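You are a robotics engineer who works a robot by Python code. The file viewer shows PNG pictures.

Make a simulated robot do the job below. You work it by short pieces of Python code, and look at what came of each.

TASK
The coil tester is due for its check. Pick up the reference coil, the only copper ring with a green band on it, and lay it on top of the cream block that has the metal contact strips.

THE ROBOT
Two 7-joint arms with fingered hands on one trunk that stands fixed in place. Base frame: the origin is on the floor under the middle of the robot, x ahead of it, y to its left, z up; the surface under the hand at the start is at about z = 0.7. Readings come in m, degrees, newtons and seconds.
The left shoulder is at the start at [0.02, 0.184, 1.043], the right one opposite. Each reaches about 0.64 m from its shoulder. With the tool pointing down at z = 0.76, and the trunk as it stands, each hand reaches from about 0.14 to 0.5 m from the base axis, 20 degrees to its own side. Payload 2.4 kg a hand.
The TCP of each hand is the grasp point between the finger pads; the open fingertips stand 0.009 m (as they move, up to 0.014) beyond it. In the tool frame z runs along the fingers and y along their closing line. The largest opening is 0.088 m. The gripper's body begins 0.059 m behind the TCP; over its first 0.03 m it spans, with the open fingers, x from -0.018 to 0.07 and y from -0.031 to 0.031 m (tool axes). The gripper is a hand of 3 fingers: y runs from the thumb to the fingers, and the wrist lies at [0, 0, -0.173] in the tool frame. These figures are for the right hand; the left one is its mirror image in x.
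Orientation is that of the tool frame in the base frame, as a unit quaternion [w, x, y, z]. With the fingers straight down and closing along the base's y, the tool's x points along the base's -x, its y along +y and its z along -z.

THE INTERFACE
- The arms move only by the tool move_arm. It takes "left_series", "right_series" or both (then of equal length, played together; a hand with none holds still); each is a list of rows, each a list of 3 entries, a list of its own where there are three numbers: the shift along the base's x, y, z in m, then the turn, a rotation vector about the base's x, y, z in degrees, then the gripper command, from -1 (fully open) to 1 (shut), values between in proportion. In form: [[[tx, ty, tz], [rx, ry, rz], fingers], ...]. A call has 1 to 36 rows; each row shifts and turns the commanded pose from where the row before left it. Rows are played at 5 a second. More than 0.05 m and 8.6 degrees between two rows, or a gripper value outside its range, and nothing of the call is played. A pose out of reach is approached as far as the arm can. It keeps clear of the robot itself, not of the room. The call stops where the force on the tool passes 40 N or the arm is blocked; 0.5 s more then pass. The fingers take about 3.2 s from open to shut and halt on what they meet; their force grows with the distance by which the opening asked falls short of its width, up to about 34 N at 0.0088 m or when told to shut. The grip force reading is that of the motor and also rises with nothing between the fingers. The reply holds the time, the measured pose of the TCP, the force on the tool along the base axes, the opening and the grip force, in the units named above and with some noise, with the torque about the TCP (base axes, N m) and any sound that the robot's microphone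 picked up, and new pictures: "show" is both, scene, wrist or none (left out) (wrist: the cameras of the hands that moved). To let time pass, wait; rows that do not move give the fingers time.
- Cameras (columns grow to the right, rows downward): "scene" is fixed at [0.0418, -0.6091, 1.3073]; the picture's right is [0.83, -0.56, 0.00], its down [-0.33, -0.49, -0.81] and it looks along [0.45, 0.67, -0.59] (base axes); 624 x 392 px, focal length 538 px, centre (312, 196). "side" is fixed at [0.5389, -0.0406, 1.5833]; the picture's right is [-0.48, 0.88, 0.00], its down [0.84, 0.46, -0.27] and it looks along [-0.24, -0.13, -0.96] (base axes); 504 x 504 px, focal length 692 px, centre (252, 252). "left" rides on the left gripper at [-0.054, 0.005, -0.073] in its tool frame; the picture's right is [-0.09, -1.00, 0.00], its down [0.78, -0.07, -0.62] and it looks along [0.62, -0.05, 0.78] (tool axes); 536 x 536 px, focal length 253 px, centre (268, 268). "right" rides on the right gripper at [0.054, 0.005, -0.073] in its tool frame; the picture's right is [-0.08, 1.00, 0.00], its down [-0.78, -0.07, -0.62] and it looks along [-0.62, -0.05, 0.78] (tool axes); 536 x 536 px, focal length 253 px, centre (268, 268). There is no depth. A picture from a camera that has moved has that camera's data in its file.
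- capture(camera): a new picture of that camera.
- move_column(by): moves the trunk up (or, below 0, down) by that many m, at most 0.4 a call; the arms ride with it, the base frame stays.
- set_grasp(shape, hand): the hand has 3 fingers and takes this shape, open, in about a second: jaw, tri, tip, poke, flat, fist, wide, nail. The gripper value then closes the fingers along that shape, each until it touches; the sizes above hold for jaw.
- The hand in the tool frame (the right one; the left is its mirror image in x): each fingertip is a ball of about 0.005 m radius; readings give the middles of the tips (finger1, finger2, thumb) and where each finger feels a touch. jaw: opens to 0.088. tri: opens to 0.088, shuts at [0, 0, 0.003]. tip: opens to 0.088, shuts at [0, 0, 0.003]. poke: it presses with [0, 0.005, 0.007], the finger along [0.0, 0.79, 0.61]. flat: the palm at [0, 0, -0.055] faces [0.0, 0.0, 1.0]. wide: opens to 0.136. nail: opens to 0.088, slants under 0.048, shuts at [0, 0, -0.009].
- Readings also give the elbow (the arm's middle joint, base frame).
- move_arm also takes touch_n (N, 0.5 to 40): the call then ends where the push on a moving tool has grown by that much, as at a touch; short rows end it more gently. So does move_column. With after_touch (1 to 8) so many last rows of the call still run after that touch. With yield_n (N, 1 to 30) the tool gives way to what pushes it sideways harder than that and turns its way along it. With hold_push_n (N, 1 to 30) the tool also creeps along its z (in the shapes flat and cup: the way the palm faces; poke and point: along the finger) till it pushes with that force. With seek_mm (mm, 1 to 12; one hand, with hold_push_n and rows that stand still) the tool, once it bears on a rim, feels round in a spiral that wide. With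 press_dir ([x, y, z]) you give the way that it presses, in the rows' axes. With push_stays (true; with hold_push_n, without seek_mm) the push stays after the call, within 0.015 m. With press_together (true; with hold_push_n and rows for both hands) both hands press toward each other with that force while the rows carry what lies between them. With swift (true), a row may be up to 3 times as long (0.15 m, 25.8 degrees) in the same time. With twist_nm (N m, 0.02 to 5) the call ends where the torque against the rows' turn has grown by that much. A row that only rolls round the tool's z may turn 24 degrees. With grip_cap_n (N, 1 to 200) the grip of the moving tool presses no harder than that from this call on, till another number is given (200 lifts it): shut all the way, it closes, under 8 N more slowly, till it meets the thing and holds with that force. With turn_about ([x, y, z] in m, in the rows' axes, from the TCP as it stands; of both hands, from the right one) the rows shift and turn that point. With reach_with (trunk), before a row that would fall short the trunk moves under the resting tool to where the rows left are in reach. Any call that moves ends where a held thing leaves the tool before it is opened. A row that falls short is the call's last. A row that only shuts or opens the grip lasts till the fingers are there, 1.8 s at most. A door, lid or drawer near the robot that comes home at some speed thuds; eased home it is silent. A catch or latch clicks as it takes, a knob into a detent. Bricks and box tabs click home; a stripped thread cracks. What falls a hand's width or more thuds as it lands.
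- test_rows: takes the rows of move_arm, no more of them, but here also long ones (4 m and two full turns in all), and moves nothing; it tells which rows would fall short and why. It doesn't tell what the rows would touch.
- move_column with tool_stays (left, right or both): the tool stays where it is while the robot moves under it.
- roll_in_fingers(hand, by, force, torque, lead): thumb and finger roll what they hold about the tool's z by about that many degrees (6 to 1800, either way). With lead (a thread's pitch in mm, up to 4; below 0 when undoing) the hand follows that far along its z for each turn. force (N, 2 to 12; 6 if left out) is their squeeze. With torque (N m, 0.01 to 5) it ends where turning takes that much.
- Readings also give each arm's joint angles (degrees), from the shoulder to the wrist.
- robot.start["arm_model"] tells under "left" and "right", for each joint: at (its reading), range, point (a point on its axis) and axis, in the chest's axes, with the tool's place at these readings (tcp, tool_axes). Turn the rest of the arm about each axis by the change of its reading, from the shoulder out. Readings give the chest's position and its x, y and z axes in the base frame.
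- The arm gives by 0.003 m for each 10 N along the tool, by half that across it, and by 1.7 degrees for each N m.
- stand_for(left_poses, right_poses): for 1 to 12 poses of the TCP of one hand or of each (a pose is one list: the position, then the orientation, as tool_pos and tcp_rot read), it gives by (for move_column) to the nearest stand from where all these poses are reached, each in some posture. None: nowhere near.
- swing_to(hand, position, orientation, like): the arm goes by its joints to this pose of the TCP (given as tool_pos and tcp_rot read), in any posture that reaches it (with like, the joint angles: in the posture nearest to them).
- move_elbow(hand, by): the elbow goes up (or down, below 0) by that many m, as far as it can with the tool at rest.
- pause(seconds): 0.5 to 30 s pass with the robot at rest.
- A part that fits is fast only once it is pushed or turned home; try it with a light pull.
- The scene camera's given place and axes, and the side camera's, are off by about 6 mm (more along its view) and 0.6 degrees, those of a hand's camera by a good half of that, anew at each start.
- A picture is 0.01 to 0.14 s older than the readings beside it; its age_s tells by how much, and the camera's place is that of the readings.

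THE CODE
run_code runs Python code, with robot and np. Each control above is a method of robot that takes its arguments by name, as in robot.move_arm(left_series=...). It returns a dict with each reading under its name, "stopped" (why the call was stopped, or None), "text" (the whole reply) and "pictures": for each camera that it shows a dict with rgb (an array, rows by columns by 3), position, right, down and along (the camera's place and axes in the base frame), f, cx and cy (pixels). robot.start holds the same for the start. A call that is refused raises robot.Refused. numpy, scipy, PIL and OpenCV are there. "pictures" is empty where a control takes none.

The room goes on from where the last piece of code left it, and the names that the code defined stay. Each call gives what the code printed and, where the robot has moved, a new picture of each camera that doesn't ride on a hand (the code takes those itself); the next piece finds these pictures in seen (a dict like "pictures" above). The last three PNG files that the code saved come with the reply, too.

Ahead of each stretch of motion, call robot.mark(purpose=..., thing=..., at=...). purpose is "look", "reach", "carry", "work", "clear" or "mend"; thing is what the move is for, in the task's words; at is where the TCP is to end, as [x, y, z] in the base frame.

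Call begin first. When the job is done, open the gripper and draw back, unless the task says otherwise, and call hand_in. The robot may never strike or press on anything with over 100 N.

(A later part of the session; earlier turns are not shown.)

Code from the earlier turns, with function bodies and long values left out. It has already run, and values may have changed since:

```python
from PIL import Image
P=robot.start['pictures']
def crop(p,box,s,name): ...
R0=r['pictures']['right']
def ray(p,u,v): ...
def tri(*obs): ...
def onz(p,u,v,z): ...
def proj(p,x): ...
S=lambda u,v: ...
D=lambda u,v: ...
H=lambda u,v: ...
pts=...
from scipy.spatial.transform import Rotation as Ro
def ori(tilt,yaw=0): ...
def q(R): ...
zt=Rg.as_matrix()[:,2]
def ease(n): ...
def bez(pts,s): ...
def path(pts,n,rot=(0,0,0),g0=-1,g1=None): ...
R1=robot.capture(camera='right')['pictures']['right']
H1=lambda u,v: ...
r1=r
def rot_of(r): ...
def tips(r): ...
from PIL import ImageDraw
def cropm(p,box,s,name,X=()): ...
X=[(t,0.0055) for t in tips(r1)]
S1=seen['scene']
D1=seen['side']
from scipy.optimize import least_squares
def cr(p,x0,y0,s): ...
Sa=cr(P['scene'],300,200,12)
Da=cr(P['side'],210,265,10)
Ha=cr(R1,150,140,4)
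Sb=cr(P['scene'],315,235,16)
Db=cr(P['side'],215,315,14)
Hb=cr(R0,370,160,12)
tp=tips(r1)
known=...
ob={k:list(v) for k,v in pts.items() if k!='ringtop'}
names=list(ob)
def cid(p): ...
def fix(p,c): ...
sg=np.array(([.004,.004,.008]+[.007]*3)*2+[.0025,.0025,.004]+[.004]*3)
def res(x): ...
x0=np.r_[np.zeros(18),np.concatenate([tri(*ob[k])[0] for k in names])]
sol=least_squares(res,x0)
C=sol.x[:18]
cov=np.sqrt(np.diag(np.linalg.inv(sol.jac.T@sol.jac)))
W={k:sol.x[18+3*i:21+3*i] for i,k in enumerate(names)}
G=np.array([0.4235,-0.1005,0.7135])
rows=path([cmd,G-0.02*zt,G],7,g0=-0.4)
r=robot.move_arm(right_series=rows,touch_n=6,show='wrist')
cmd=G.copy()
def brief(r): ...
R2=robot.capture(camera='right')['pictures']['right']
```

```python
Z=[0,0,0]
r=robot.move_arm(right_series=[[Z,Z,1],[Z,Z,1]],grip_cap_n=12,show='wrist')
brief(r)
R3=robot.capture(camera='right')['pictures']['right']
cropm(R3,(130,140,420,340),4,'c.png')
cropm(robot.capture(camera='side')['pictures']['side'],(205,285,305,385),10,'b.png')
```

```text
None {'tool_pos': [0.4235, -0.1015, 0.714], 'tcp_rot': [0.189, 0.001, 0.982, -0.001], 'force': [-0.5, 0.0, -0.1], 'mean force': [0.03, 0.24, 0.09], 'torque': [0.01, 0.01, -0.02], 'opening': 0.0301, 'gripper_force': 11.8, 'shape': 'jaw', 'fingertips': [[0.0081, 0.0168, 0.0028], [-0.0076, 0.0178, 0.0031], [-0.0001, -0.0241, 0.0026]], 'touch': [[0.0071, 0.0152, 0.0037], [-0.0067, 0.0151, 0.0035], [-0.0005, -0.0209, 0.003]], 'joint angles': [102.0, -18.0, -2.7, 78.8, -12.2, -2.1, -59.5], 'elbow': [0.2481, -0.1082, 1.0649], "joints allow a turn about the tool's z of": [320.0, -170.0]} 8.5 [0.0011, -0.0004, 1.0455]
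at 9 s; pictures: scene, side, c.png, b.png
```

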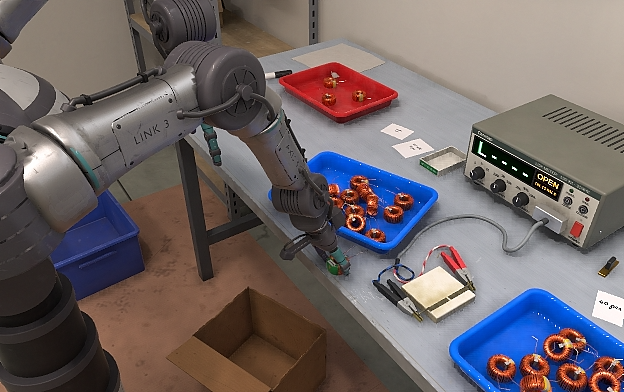

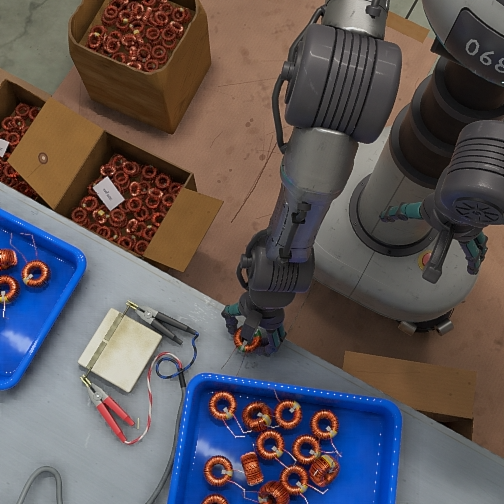

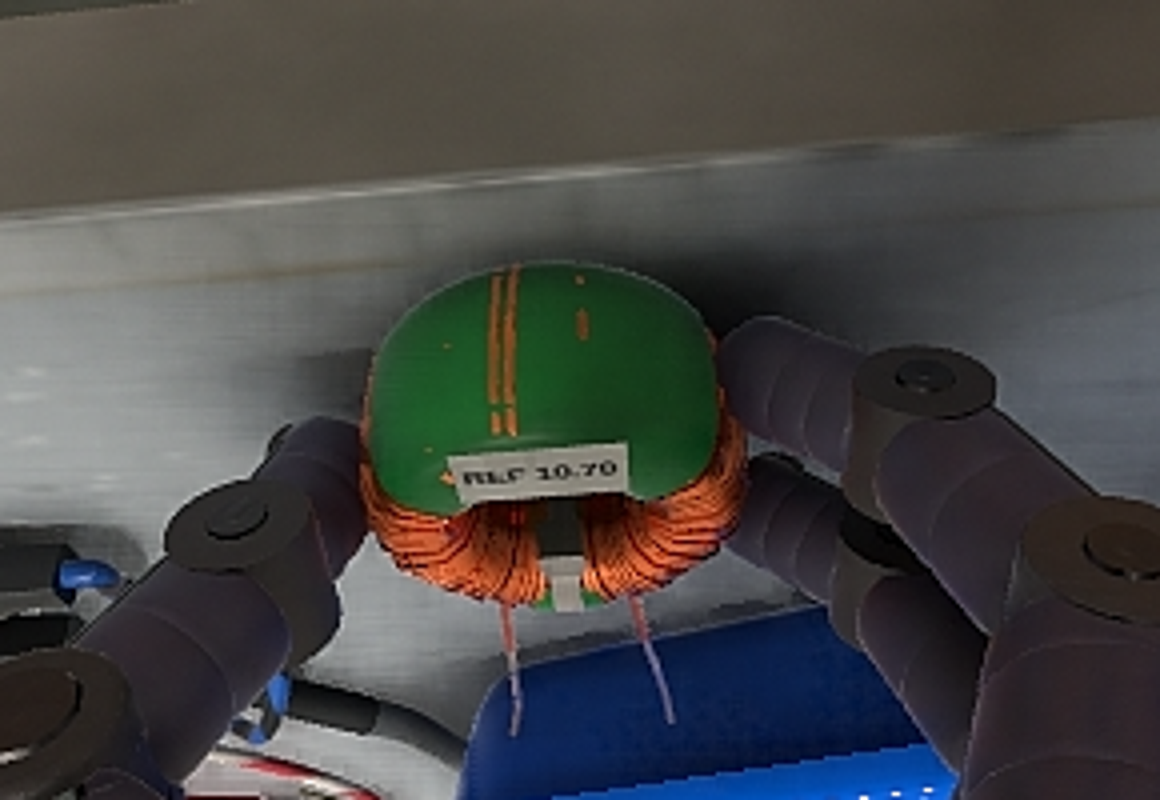

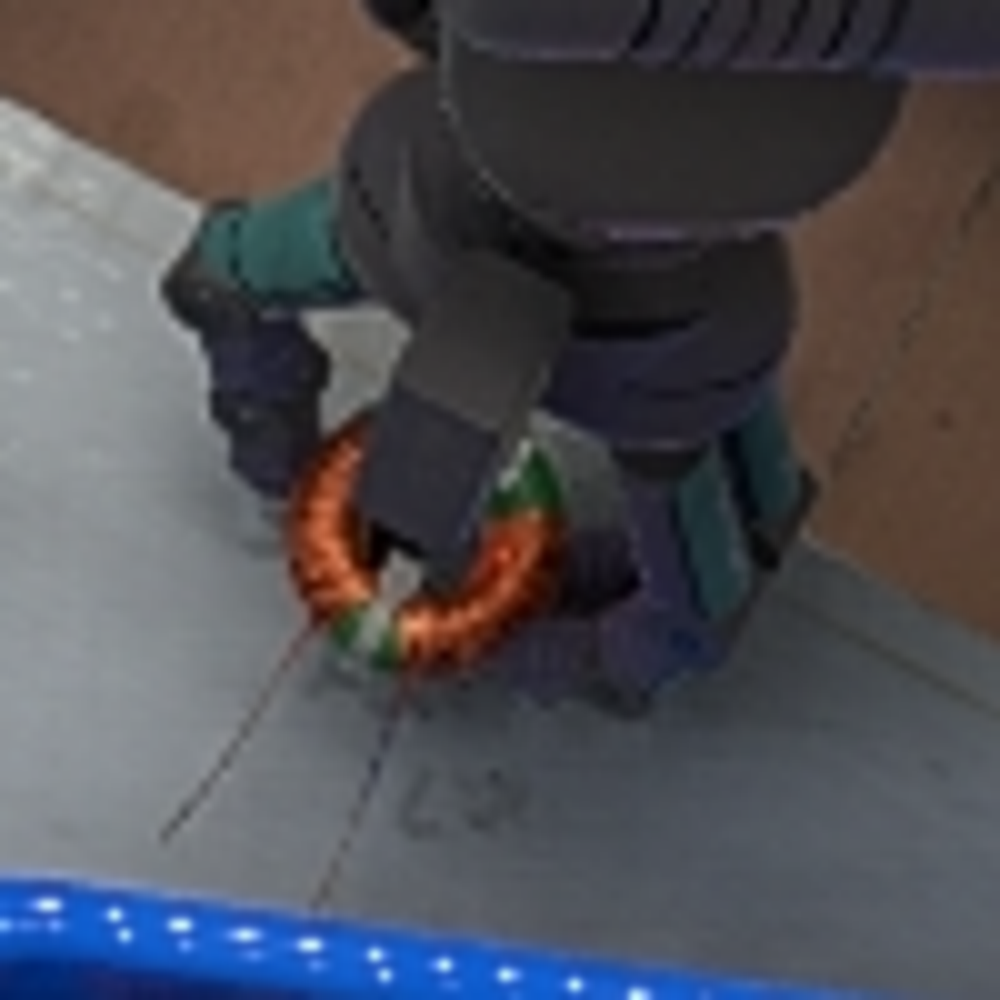

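```python
PL=np.array([0.510,-0.229,0.7265]);above=PL+[0,0,0.014]
rows=path([cmd,cmd+[-0.03,-0.008,0.06],[0.46,-0.19,0.81],above+[0,0,0.04],above],16,g0=1)
print(np.round(cmd+np.cumsum([x[0] for x in rows],0),3))
t=robot.test_rows(right_series=rows+[[[0,0,-0.018],Z,1]])['text'];print(t)
if t.startswith('every'):
    robot.mark(purpose='carry',thing='reference coil',at=PL.tolist())
    r=robot.move_arm(right_series=rows,show='wrist');cmd=above.copy()
    brief(r)
    R4=robot.capture(camera='right')['pictures']['right']
    cropm(R4,(130,120,420,340),4,'c.png')
    cropm(robot.capture(camera='side')['pictures']['side'],(60,280,200,420),7,'b.png')
    cropm(robot.capture(camera='scene')['pictures']['scene'],(360,220,490,340),8,'a.png')
```

```text
[[ 0.422 -0.101  0.716]
 [ 0.419 -0.103  0.724]
 [ 0.417 -0.107  0.734]
 [ 0.417 -0.115  0.747]
 [ 0.421 -0.126  0.76 ]
 [ 0.43  -0.141  0.771]
 [ 0.442 -0.159  0.779]
 [ 0.457 -0.176  0.783]
 [ 0.472 -0.193  0.783]
 [ 0.485 -0.206  0.779]
 [ 0.496 -0.217  0.772]
 [ 0.503 -0.223  0.763]
 [ 0.508 -0.227  0.755]
 [ 0.509 -0.229  0.747]
 [ 0.51  -0.229  0.742]
 [ 0.51  -0.229  0.74 ]]
every row is in reach
right fingertips at the last pose, as now bent (base frame): [[0.504, -0.212, 0.717], [0.519, -0.211, 0.723], [0.511, -0.253, 0.72]]
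None {'tool_pos': [0.51, -0.2293, 0.7405], 'tcp_rot': [0.188, 0.0, 0.982, -0.001], 'force': [0.5, 1.2, -1.0], 'torque': [0.01, -0.01, 0.01], 'opening': 0.03, 'gripper_force': 12.1, 'shape': 'jaw', 'fingertips': [[0.0081, 0.0168, 0.0028], [-0.0076, 0.0178, 0.0031], [-0.0001, -0.0241, 0.0026]], 'touch': [[0.0069, 0.0152, 0.0042], [-0.0059, 0.0153, 0.0034], [-0.0011, -0.0209, 0.0035]], 'joint angles': [89.5, 11.5, 16.6, 39.2, -22.4, -30.5, -87.2], 'elbow': [0.255, -0.2256, 1.015], "joints allow a turn about the tool's z of": [290.0, -90.0]} 12.0 [0.0012, -0.0005, 1.0455]
at 12 s; pictures: scene, side, c.png, b.png, a.png
```

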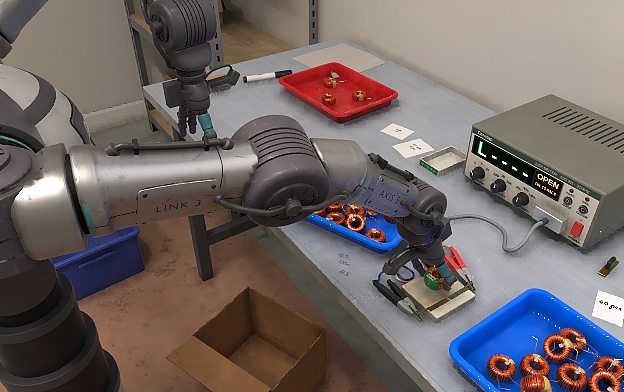

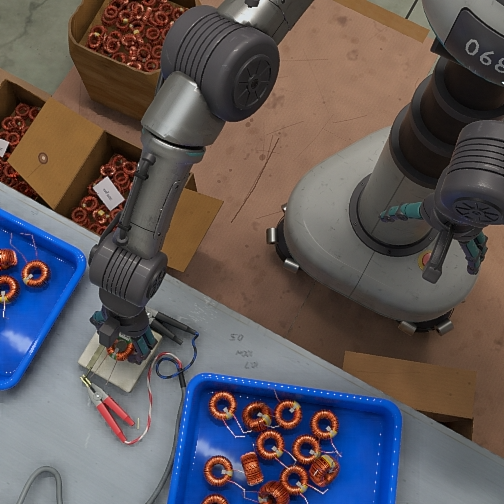

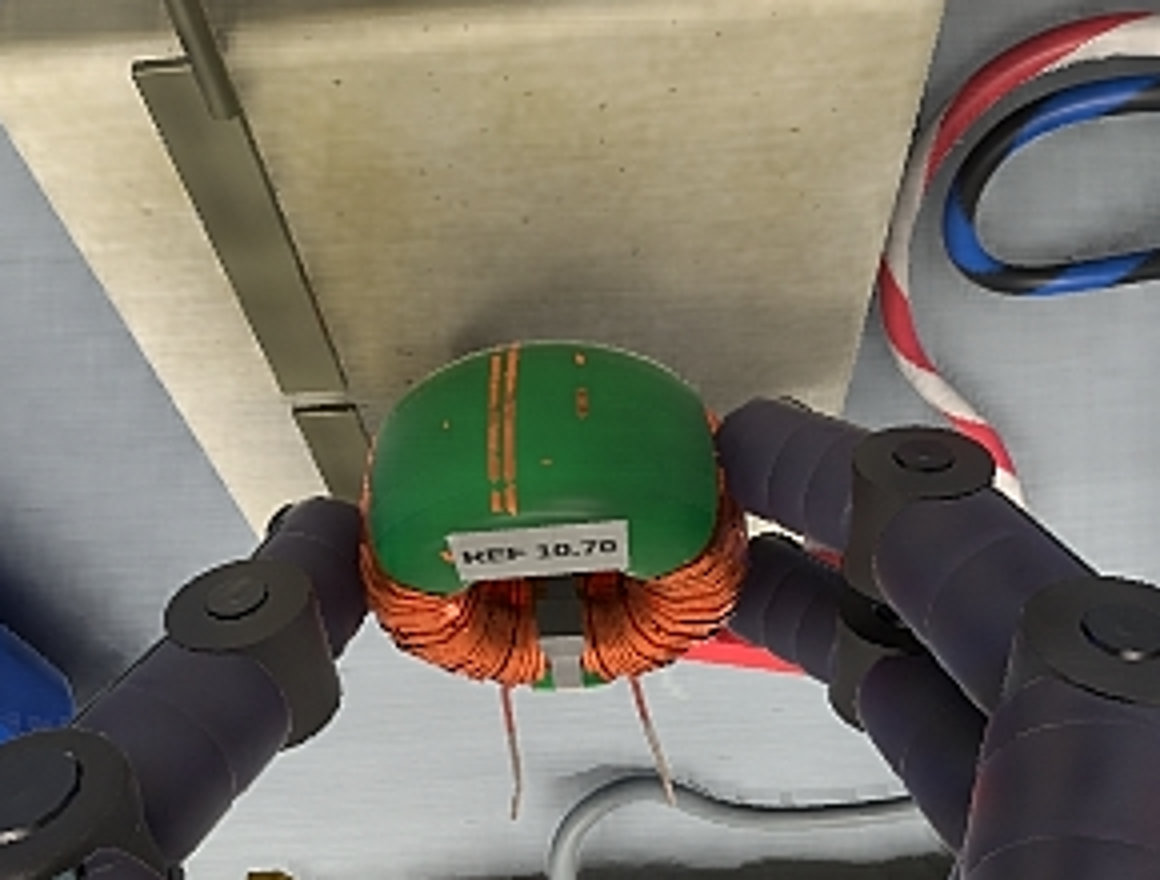

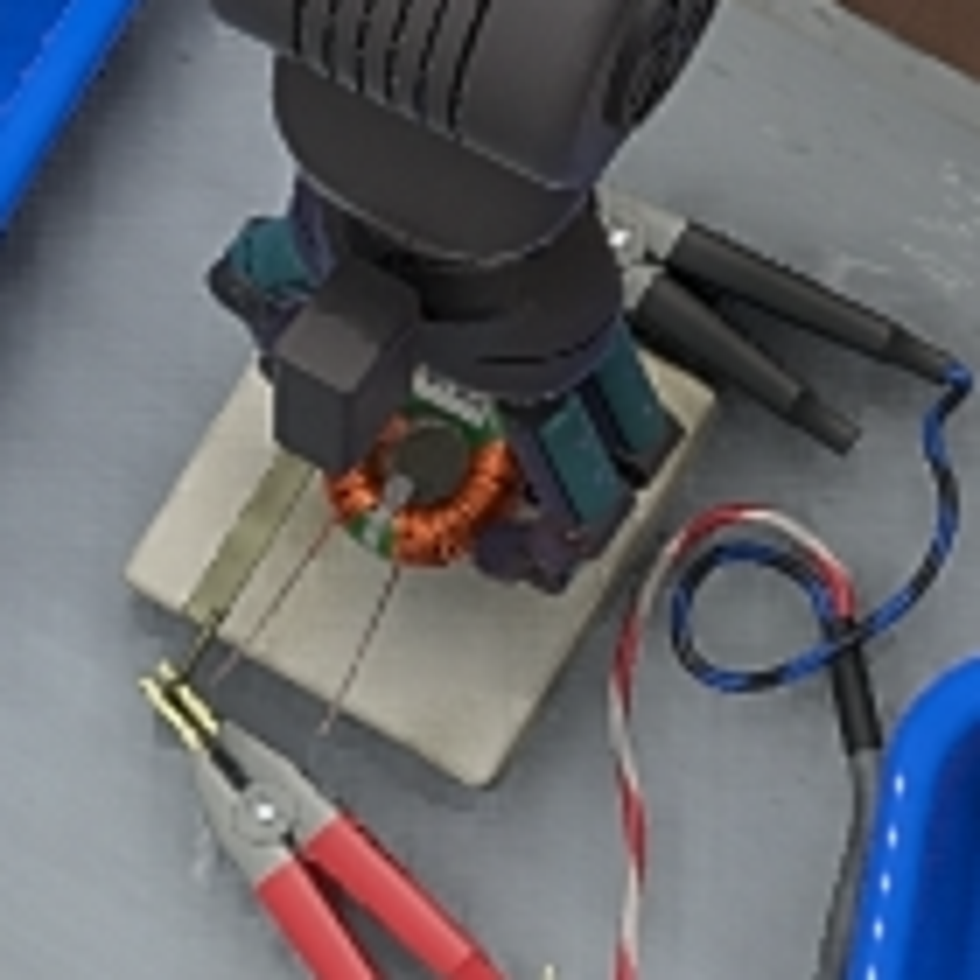

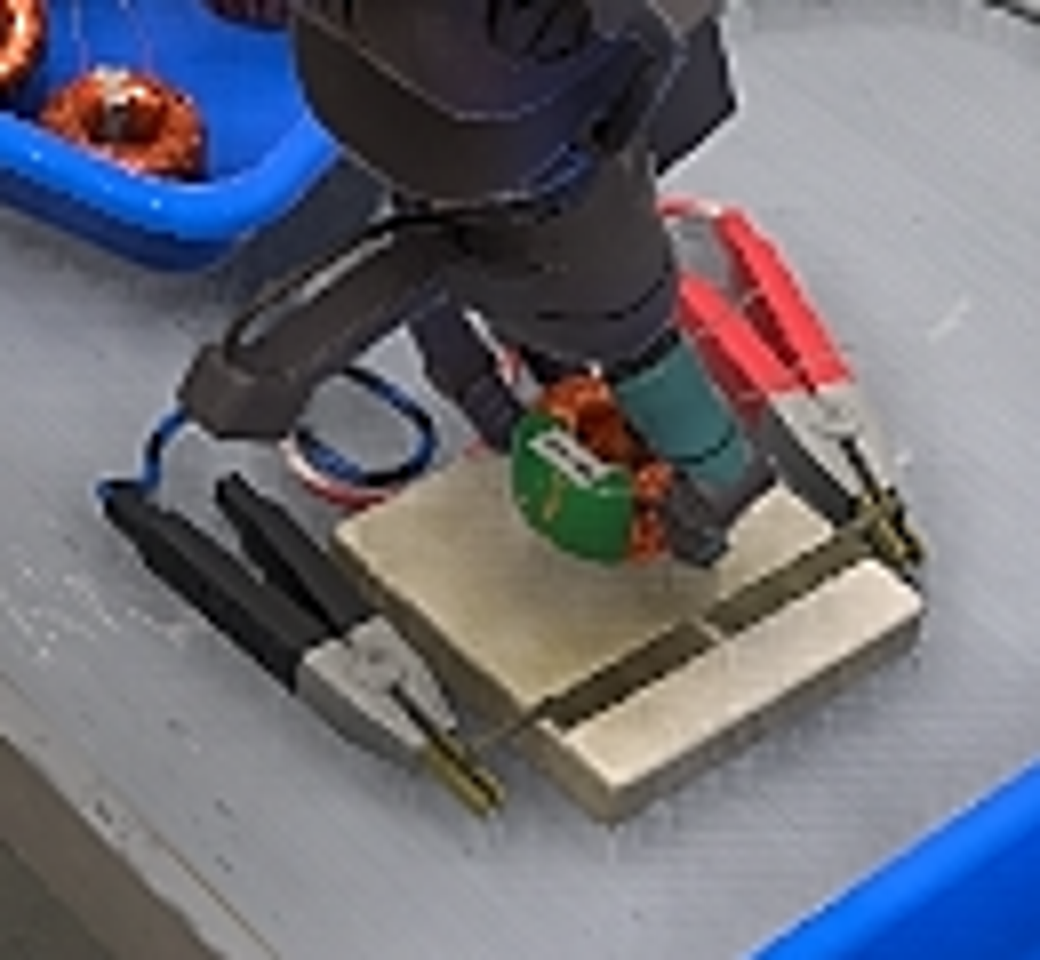

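```python
rows=[[[0,0,-d],Z,1] for d in (0.004,0.004,0.002,0.0015,0.0015,0.0015,0.0015,0.0015,0.0015)]
r=robot.move_arm(right_series=rows,touch_n=2.5,show='wrist')
brief(r)
R5=robot.capture(camera='right')['pictures']['right']
cropm(R5,(130,120,420,340),4,'c.png')
cropm(robot.capture(camera='scene')['pictures']['scene'],(360,220,490,340),8,'a.png')
```

```text
stopped in row 8 (right hand): the force on the tool changed by as much as was asked; the commanded pose now lies on the row's line, as far along as the tool got {'tool_pos': [0.5099, -0.2278, 0.728], 'tcp_rot': [0.189, 0.001, 0.982, -0.001], 'force': [0.7, -0.4, 2.0], 'torque': [0.0, 0.02, 0.01], 'opening': 0.03, 'gripper_force': 12.4, 'shape': 'jaw', 'fingertips': [[0.0081, 0.0168, 0.0028], [-0.0076, 0.0178, 0.0031], [-0.0001, -0.0241, 0.0026]], 'touch': [[0.007, 0.0153, 0.004], [-0.0073, 0.0146, 0.0034], [-0.0007, -0.0212, 0.0033]], 'joint angles': [85.2, 10.8, 17.8, 33.7, -21.9, -31.6, -88.6], 'elbow': [0.2557, -0.2208, 0.9996], "joints allow a turn about the tool's z of": [290.0, -90.0]} 14.1 [0.0011, -0.0004, 1.0455]
at 14 s; pictures: scene, side, c.png, a.png
```

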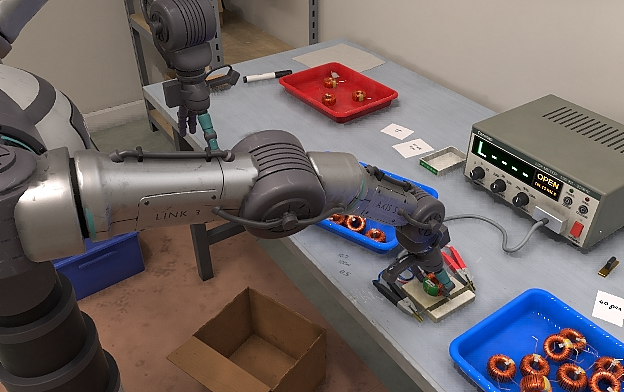

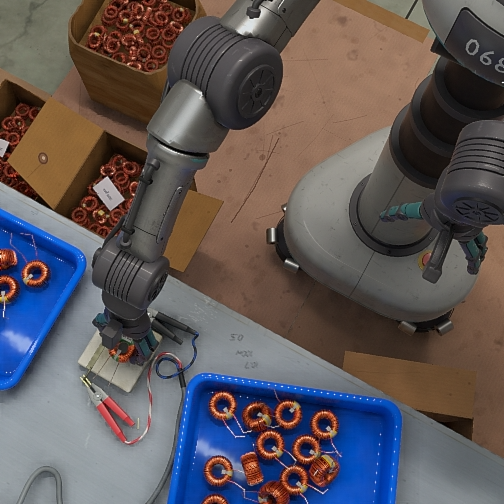

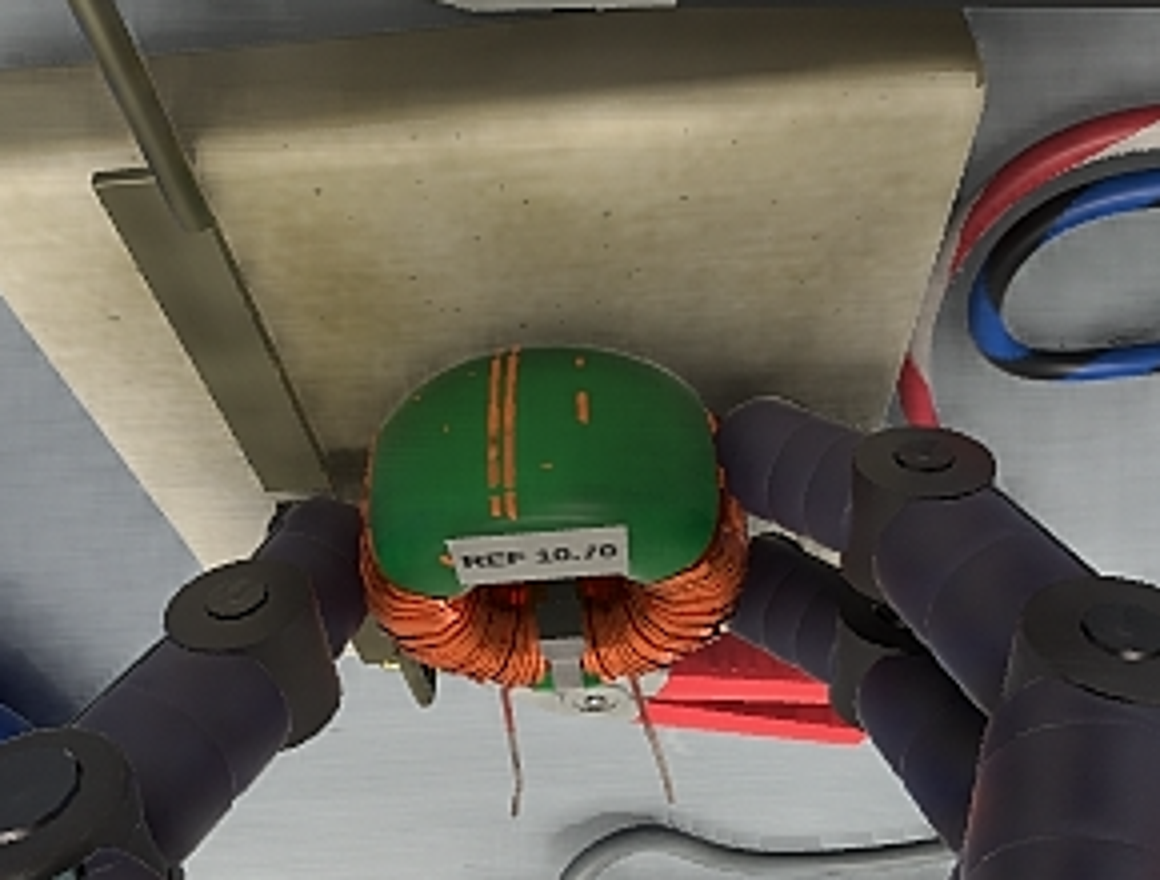

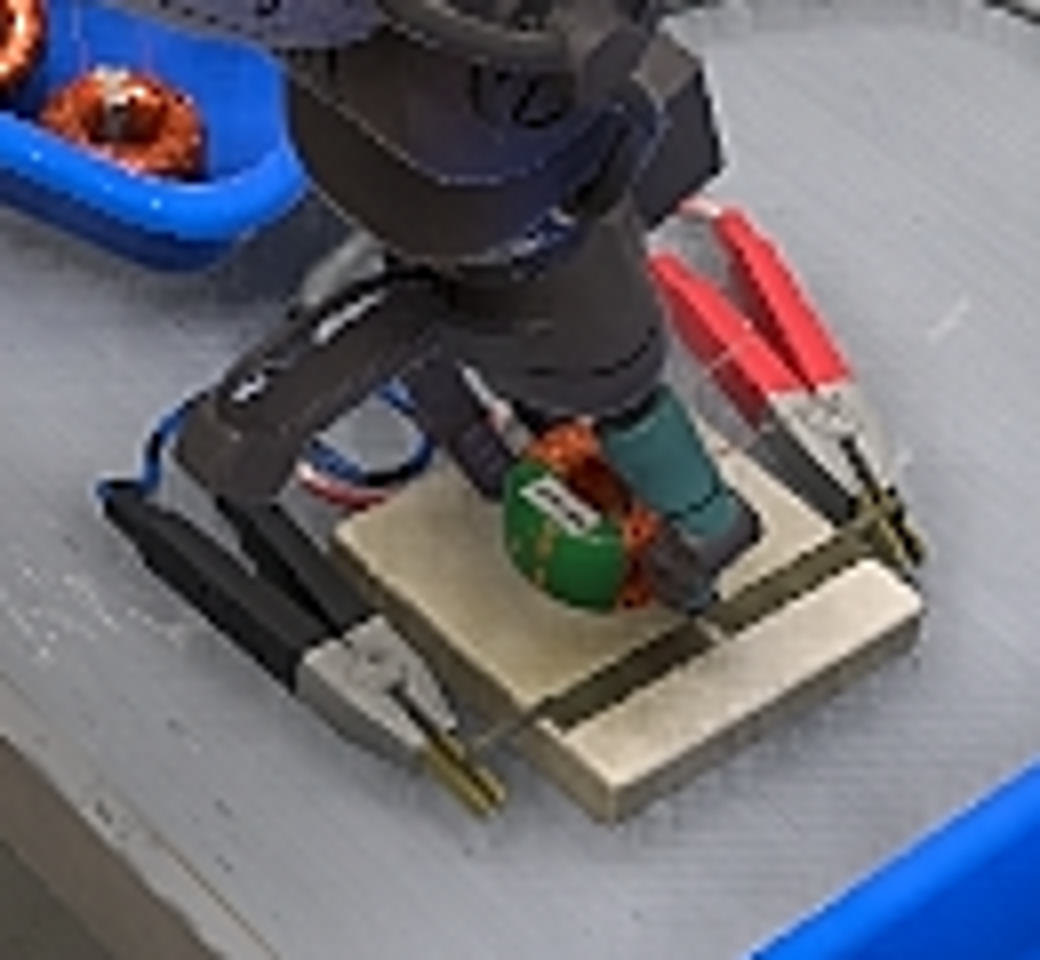

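```python
cur=np.array(r['right_tool_pos']);end=np.array([0.41,-0.24,0.87])
robot.mark(purpose='clear',thing='reference coil',at=end.tolist())
r=robot.move_arm(right_series=[[Z,Z,-0.3]]);brief(r)
if r['right_opening']>0.05:
    r=robot.move_arm(right_series=path([cur,cur-0.08*zt,end],10,g0=-0.3,g1=-1),show='wrist');brief(r)
R6=robot.capture(camera='right')['pictures']['right']
cropm(R6,(180,170,380,340),5,'c.png')
cropm(robot.capture(camera='side')['pictures']['side'],(60,280,280,440),5,'b.png')
cropm(robot.capture(camera='scene')['pictures']['scene'],(310,220,490,340),6,'a.png')
```

```text
None {'tool_pos': [0.5099, -0.2279, 0.7277], 'tcp_rot': [0.189, 0.0, 0.982, -0.001], 'force': [0.0, -0.1, 0.5], 'mean force': [-0.05, 0.18, 0.54], 'torque': [-0.01, -0.02, -0.02], 'opening': 0.0571, 'gripper_force': 0.0, 'shape': 'jaw', 'fingertips': [[0.0078, 0.0339, 0.0041], [-0.0081, 0.0341, 0.0033], [0.0003, -0.0349, 0.0027]], 'joint angles': [85.2, 10.8, 17.8, 33.6, -21.9, -31.6, -88.6], 'elbow': [0.2557, -0.2208, 0.9996], "joints allow a turn about the tool's z of": [290.0, -90.0]} 15.7 [0.0011, -0.0004, 1.0455]
None {'tool_pos': [0.4106, -0.2397, 0.8699], 'tcp_rot': [0.189, 0.0, 0.982, -0.001], 'force': [-0.7, 0.2, 0.1], 'torque': [0.02, -0.02, -0.01], 'opening': 0.0881, 'gripper_force': 0.0, 'shape': 'jaw', 'fingertips': [[0.0081, 0.0503, 0.0043], [-0.0081, 0.0506, 0.0042], [-0.0001, -0.0508, 0.0035]], 'joint angles': [136.8, 14.7, -0.1, 101.8, -26.7, -13.9, -77.4], 'elbow': [0.1977, -0.2442, 1.1938], "joints allow a turn about the tool's z of": [330.0, -130.0]} 18.0 [0.001, -0.0005, 1.0455]
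at 18 s; pictures: scene, side, c.png, b.png, a.png
```

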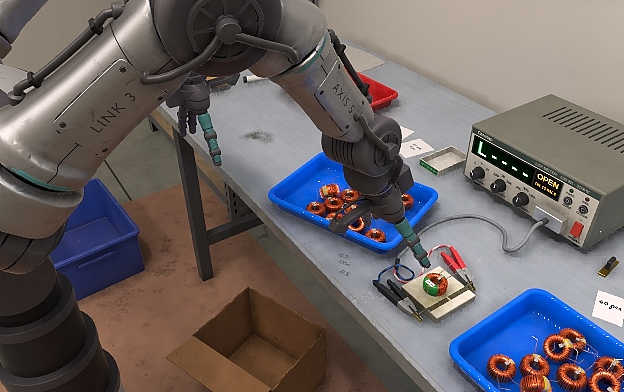

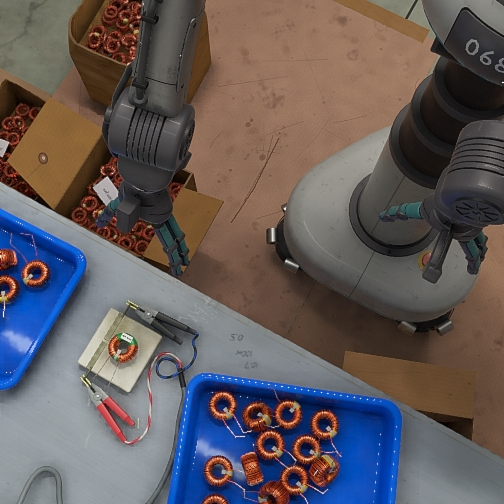

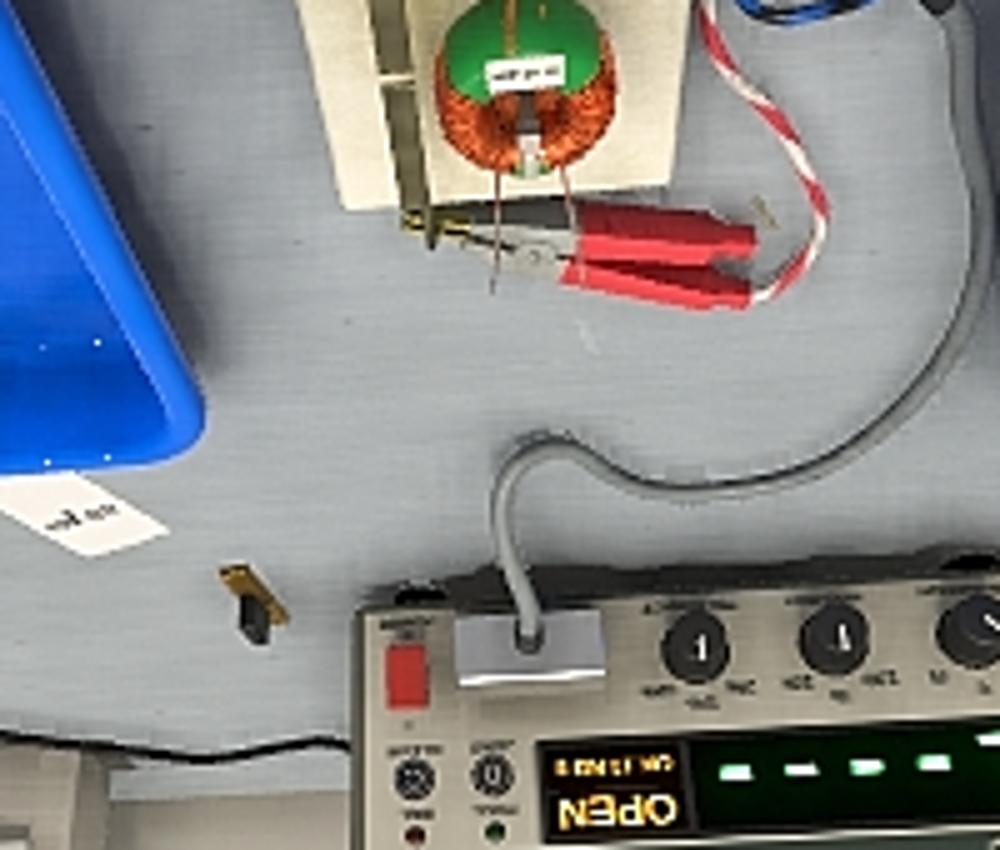

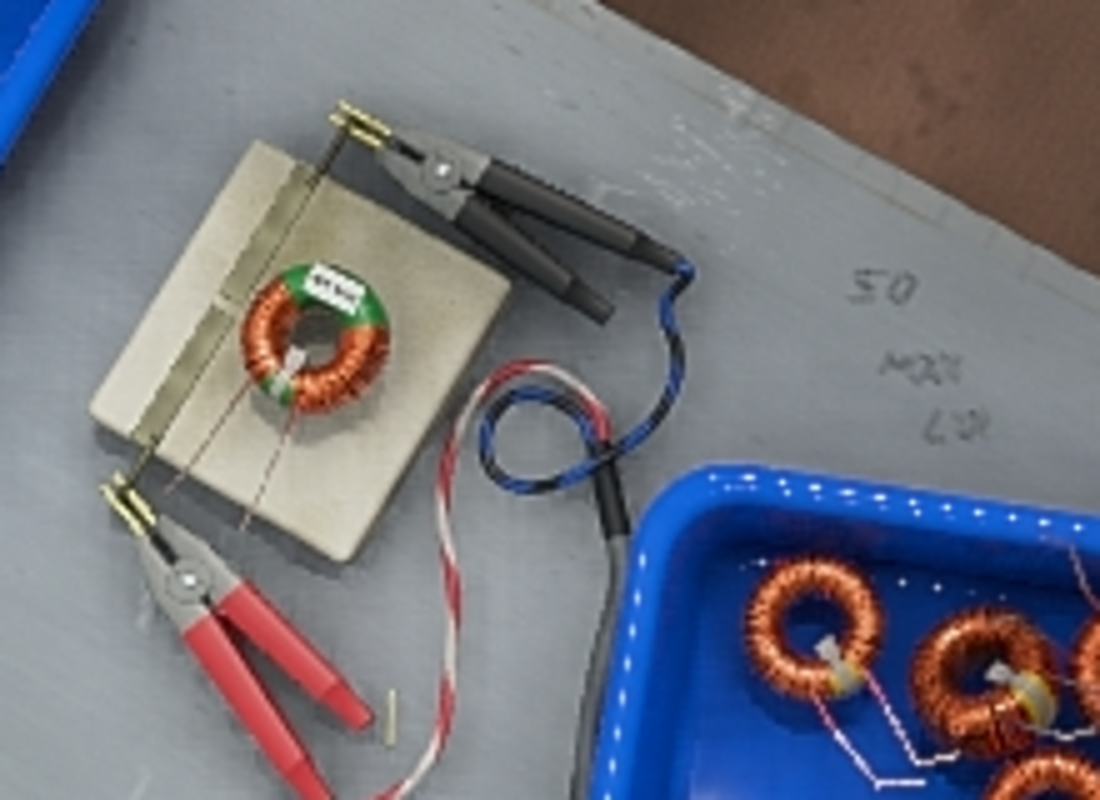

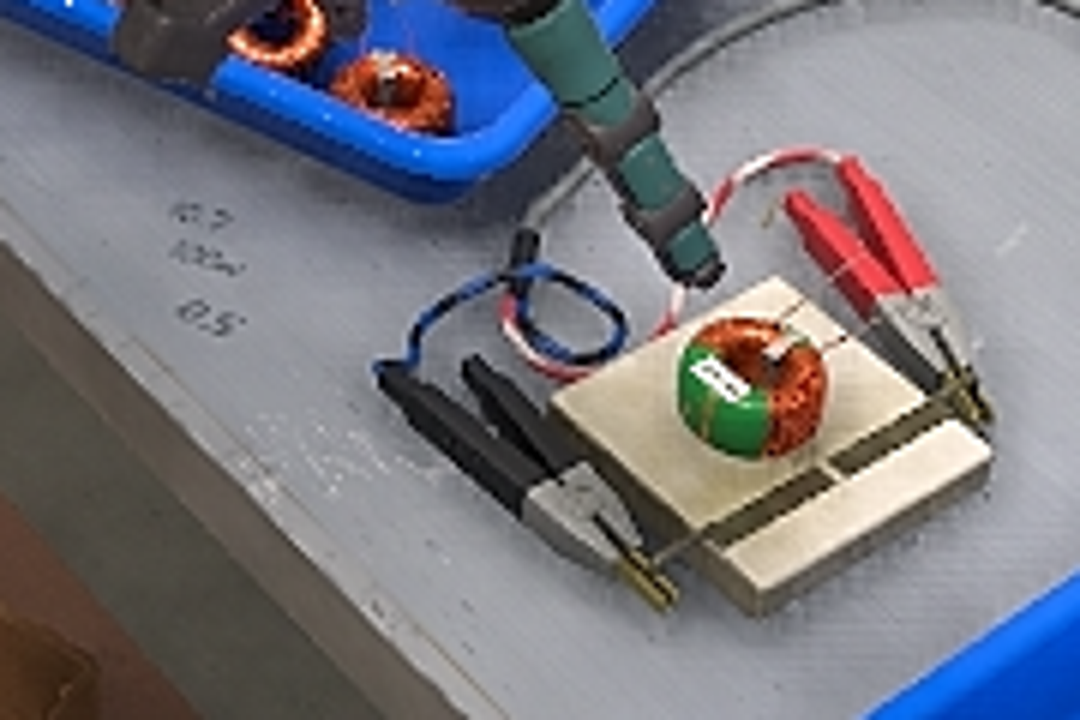

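Request:
hand_in()

```text
Handed in.
```

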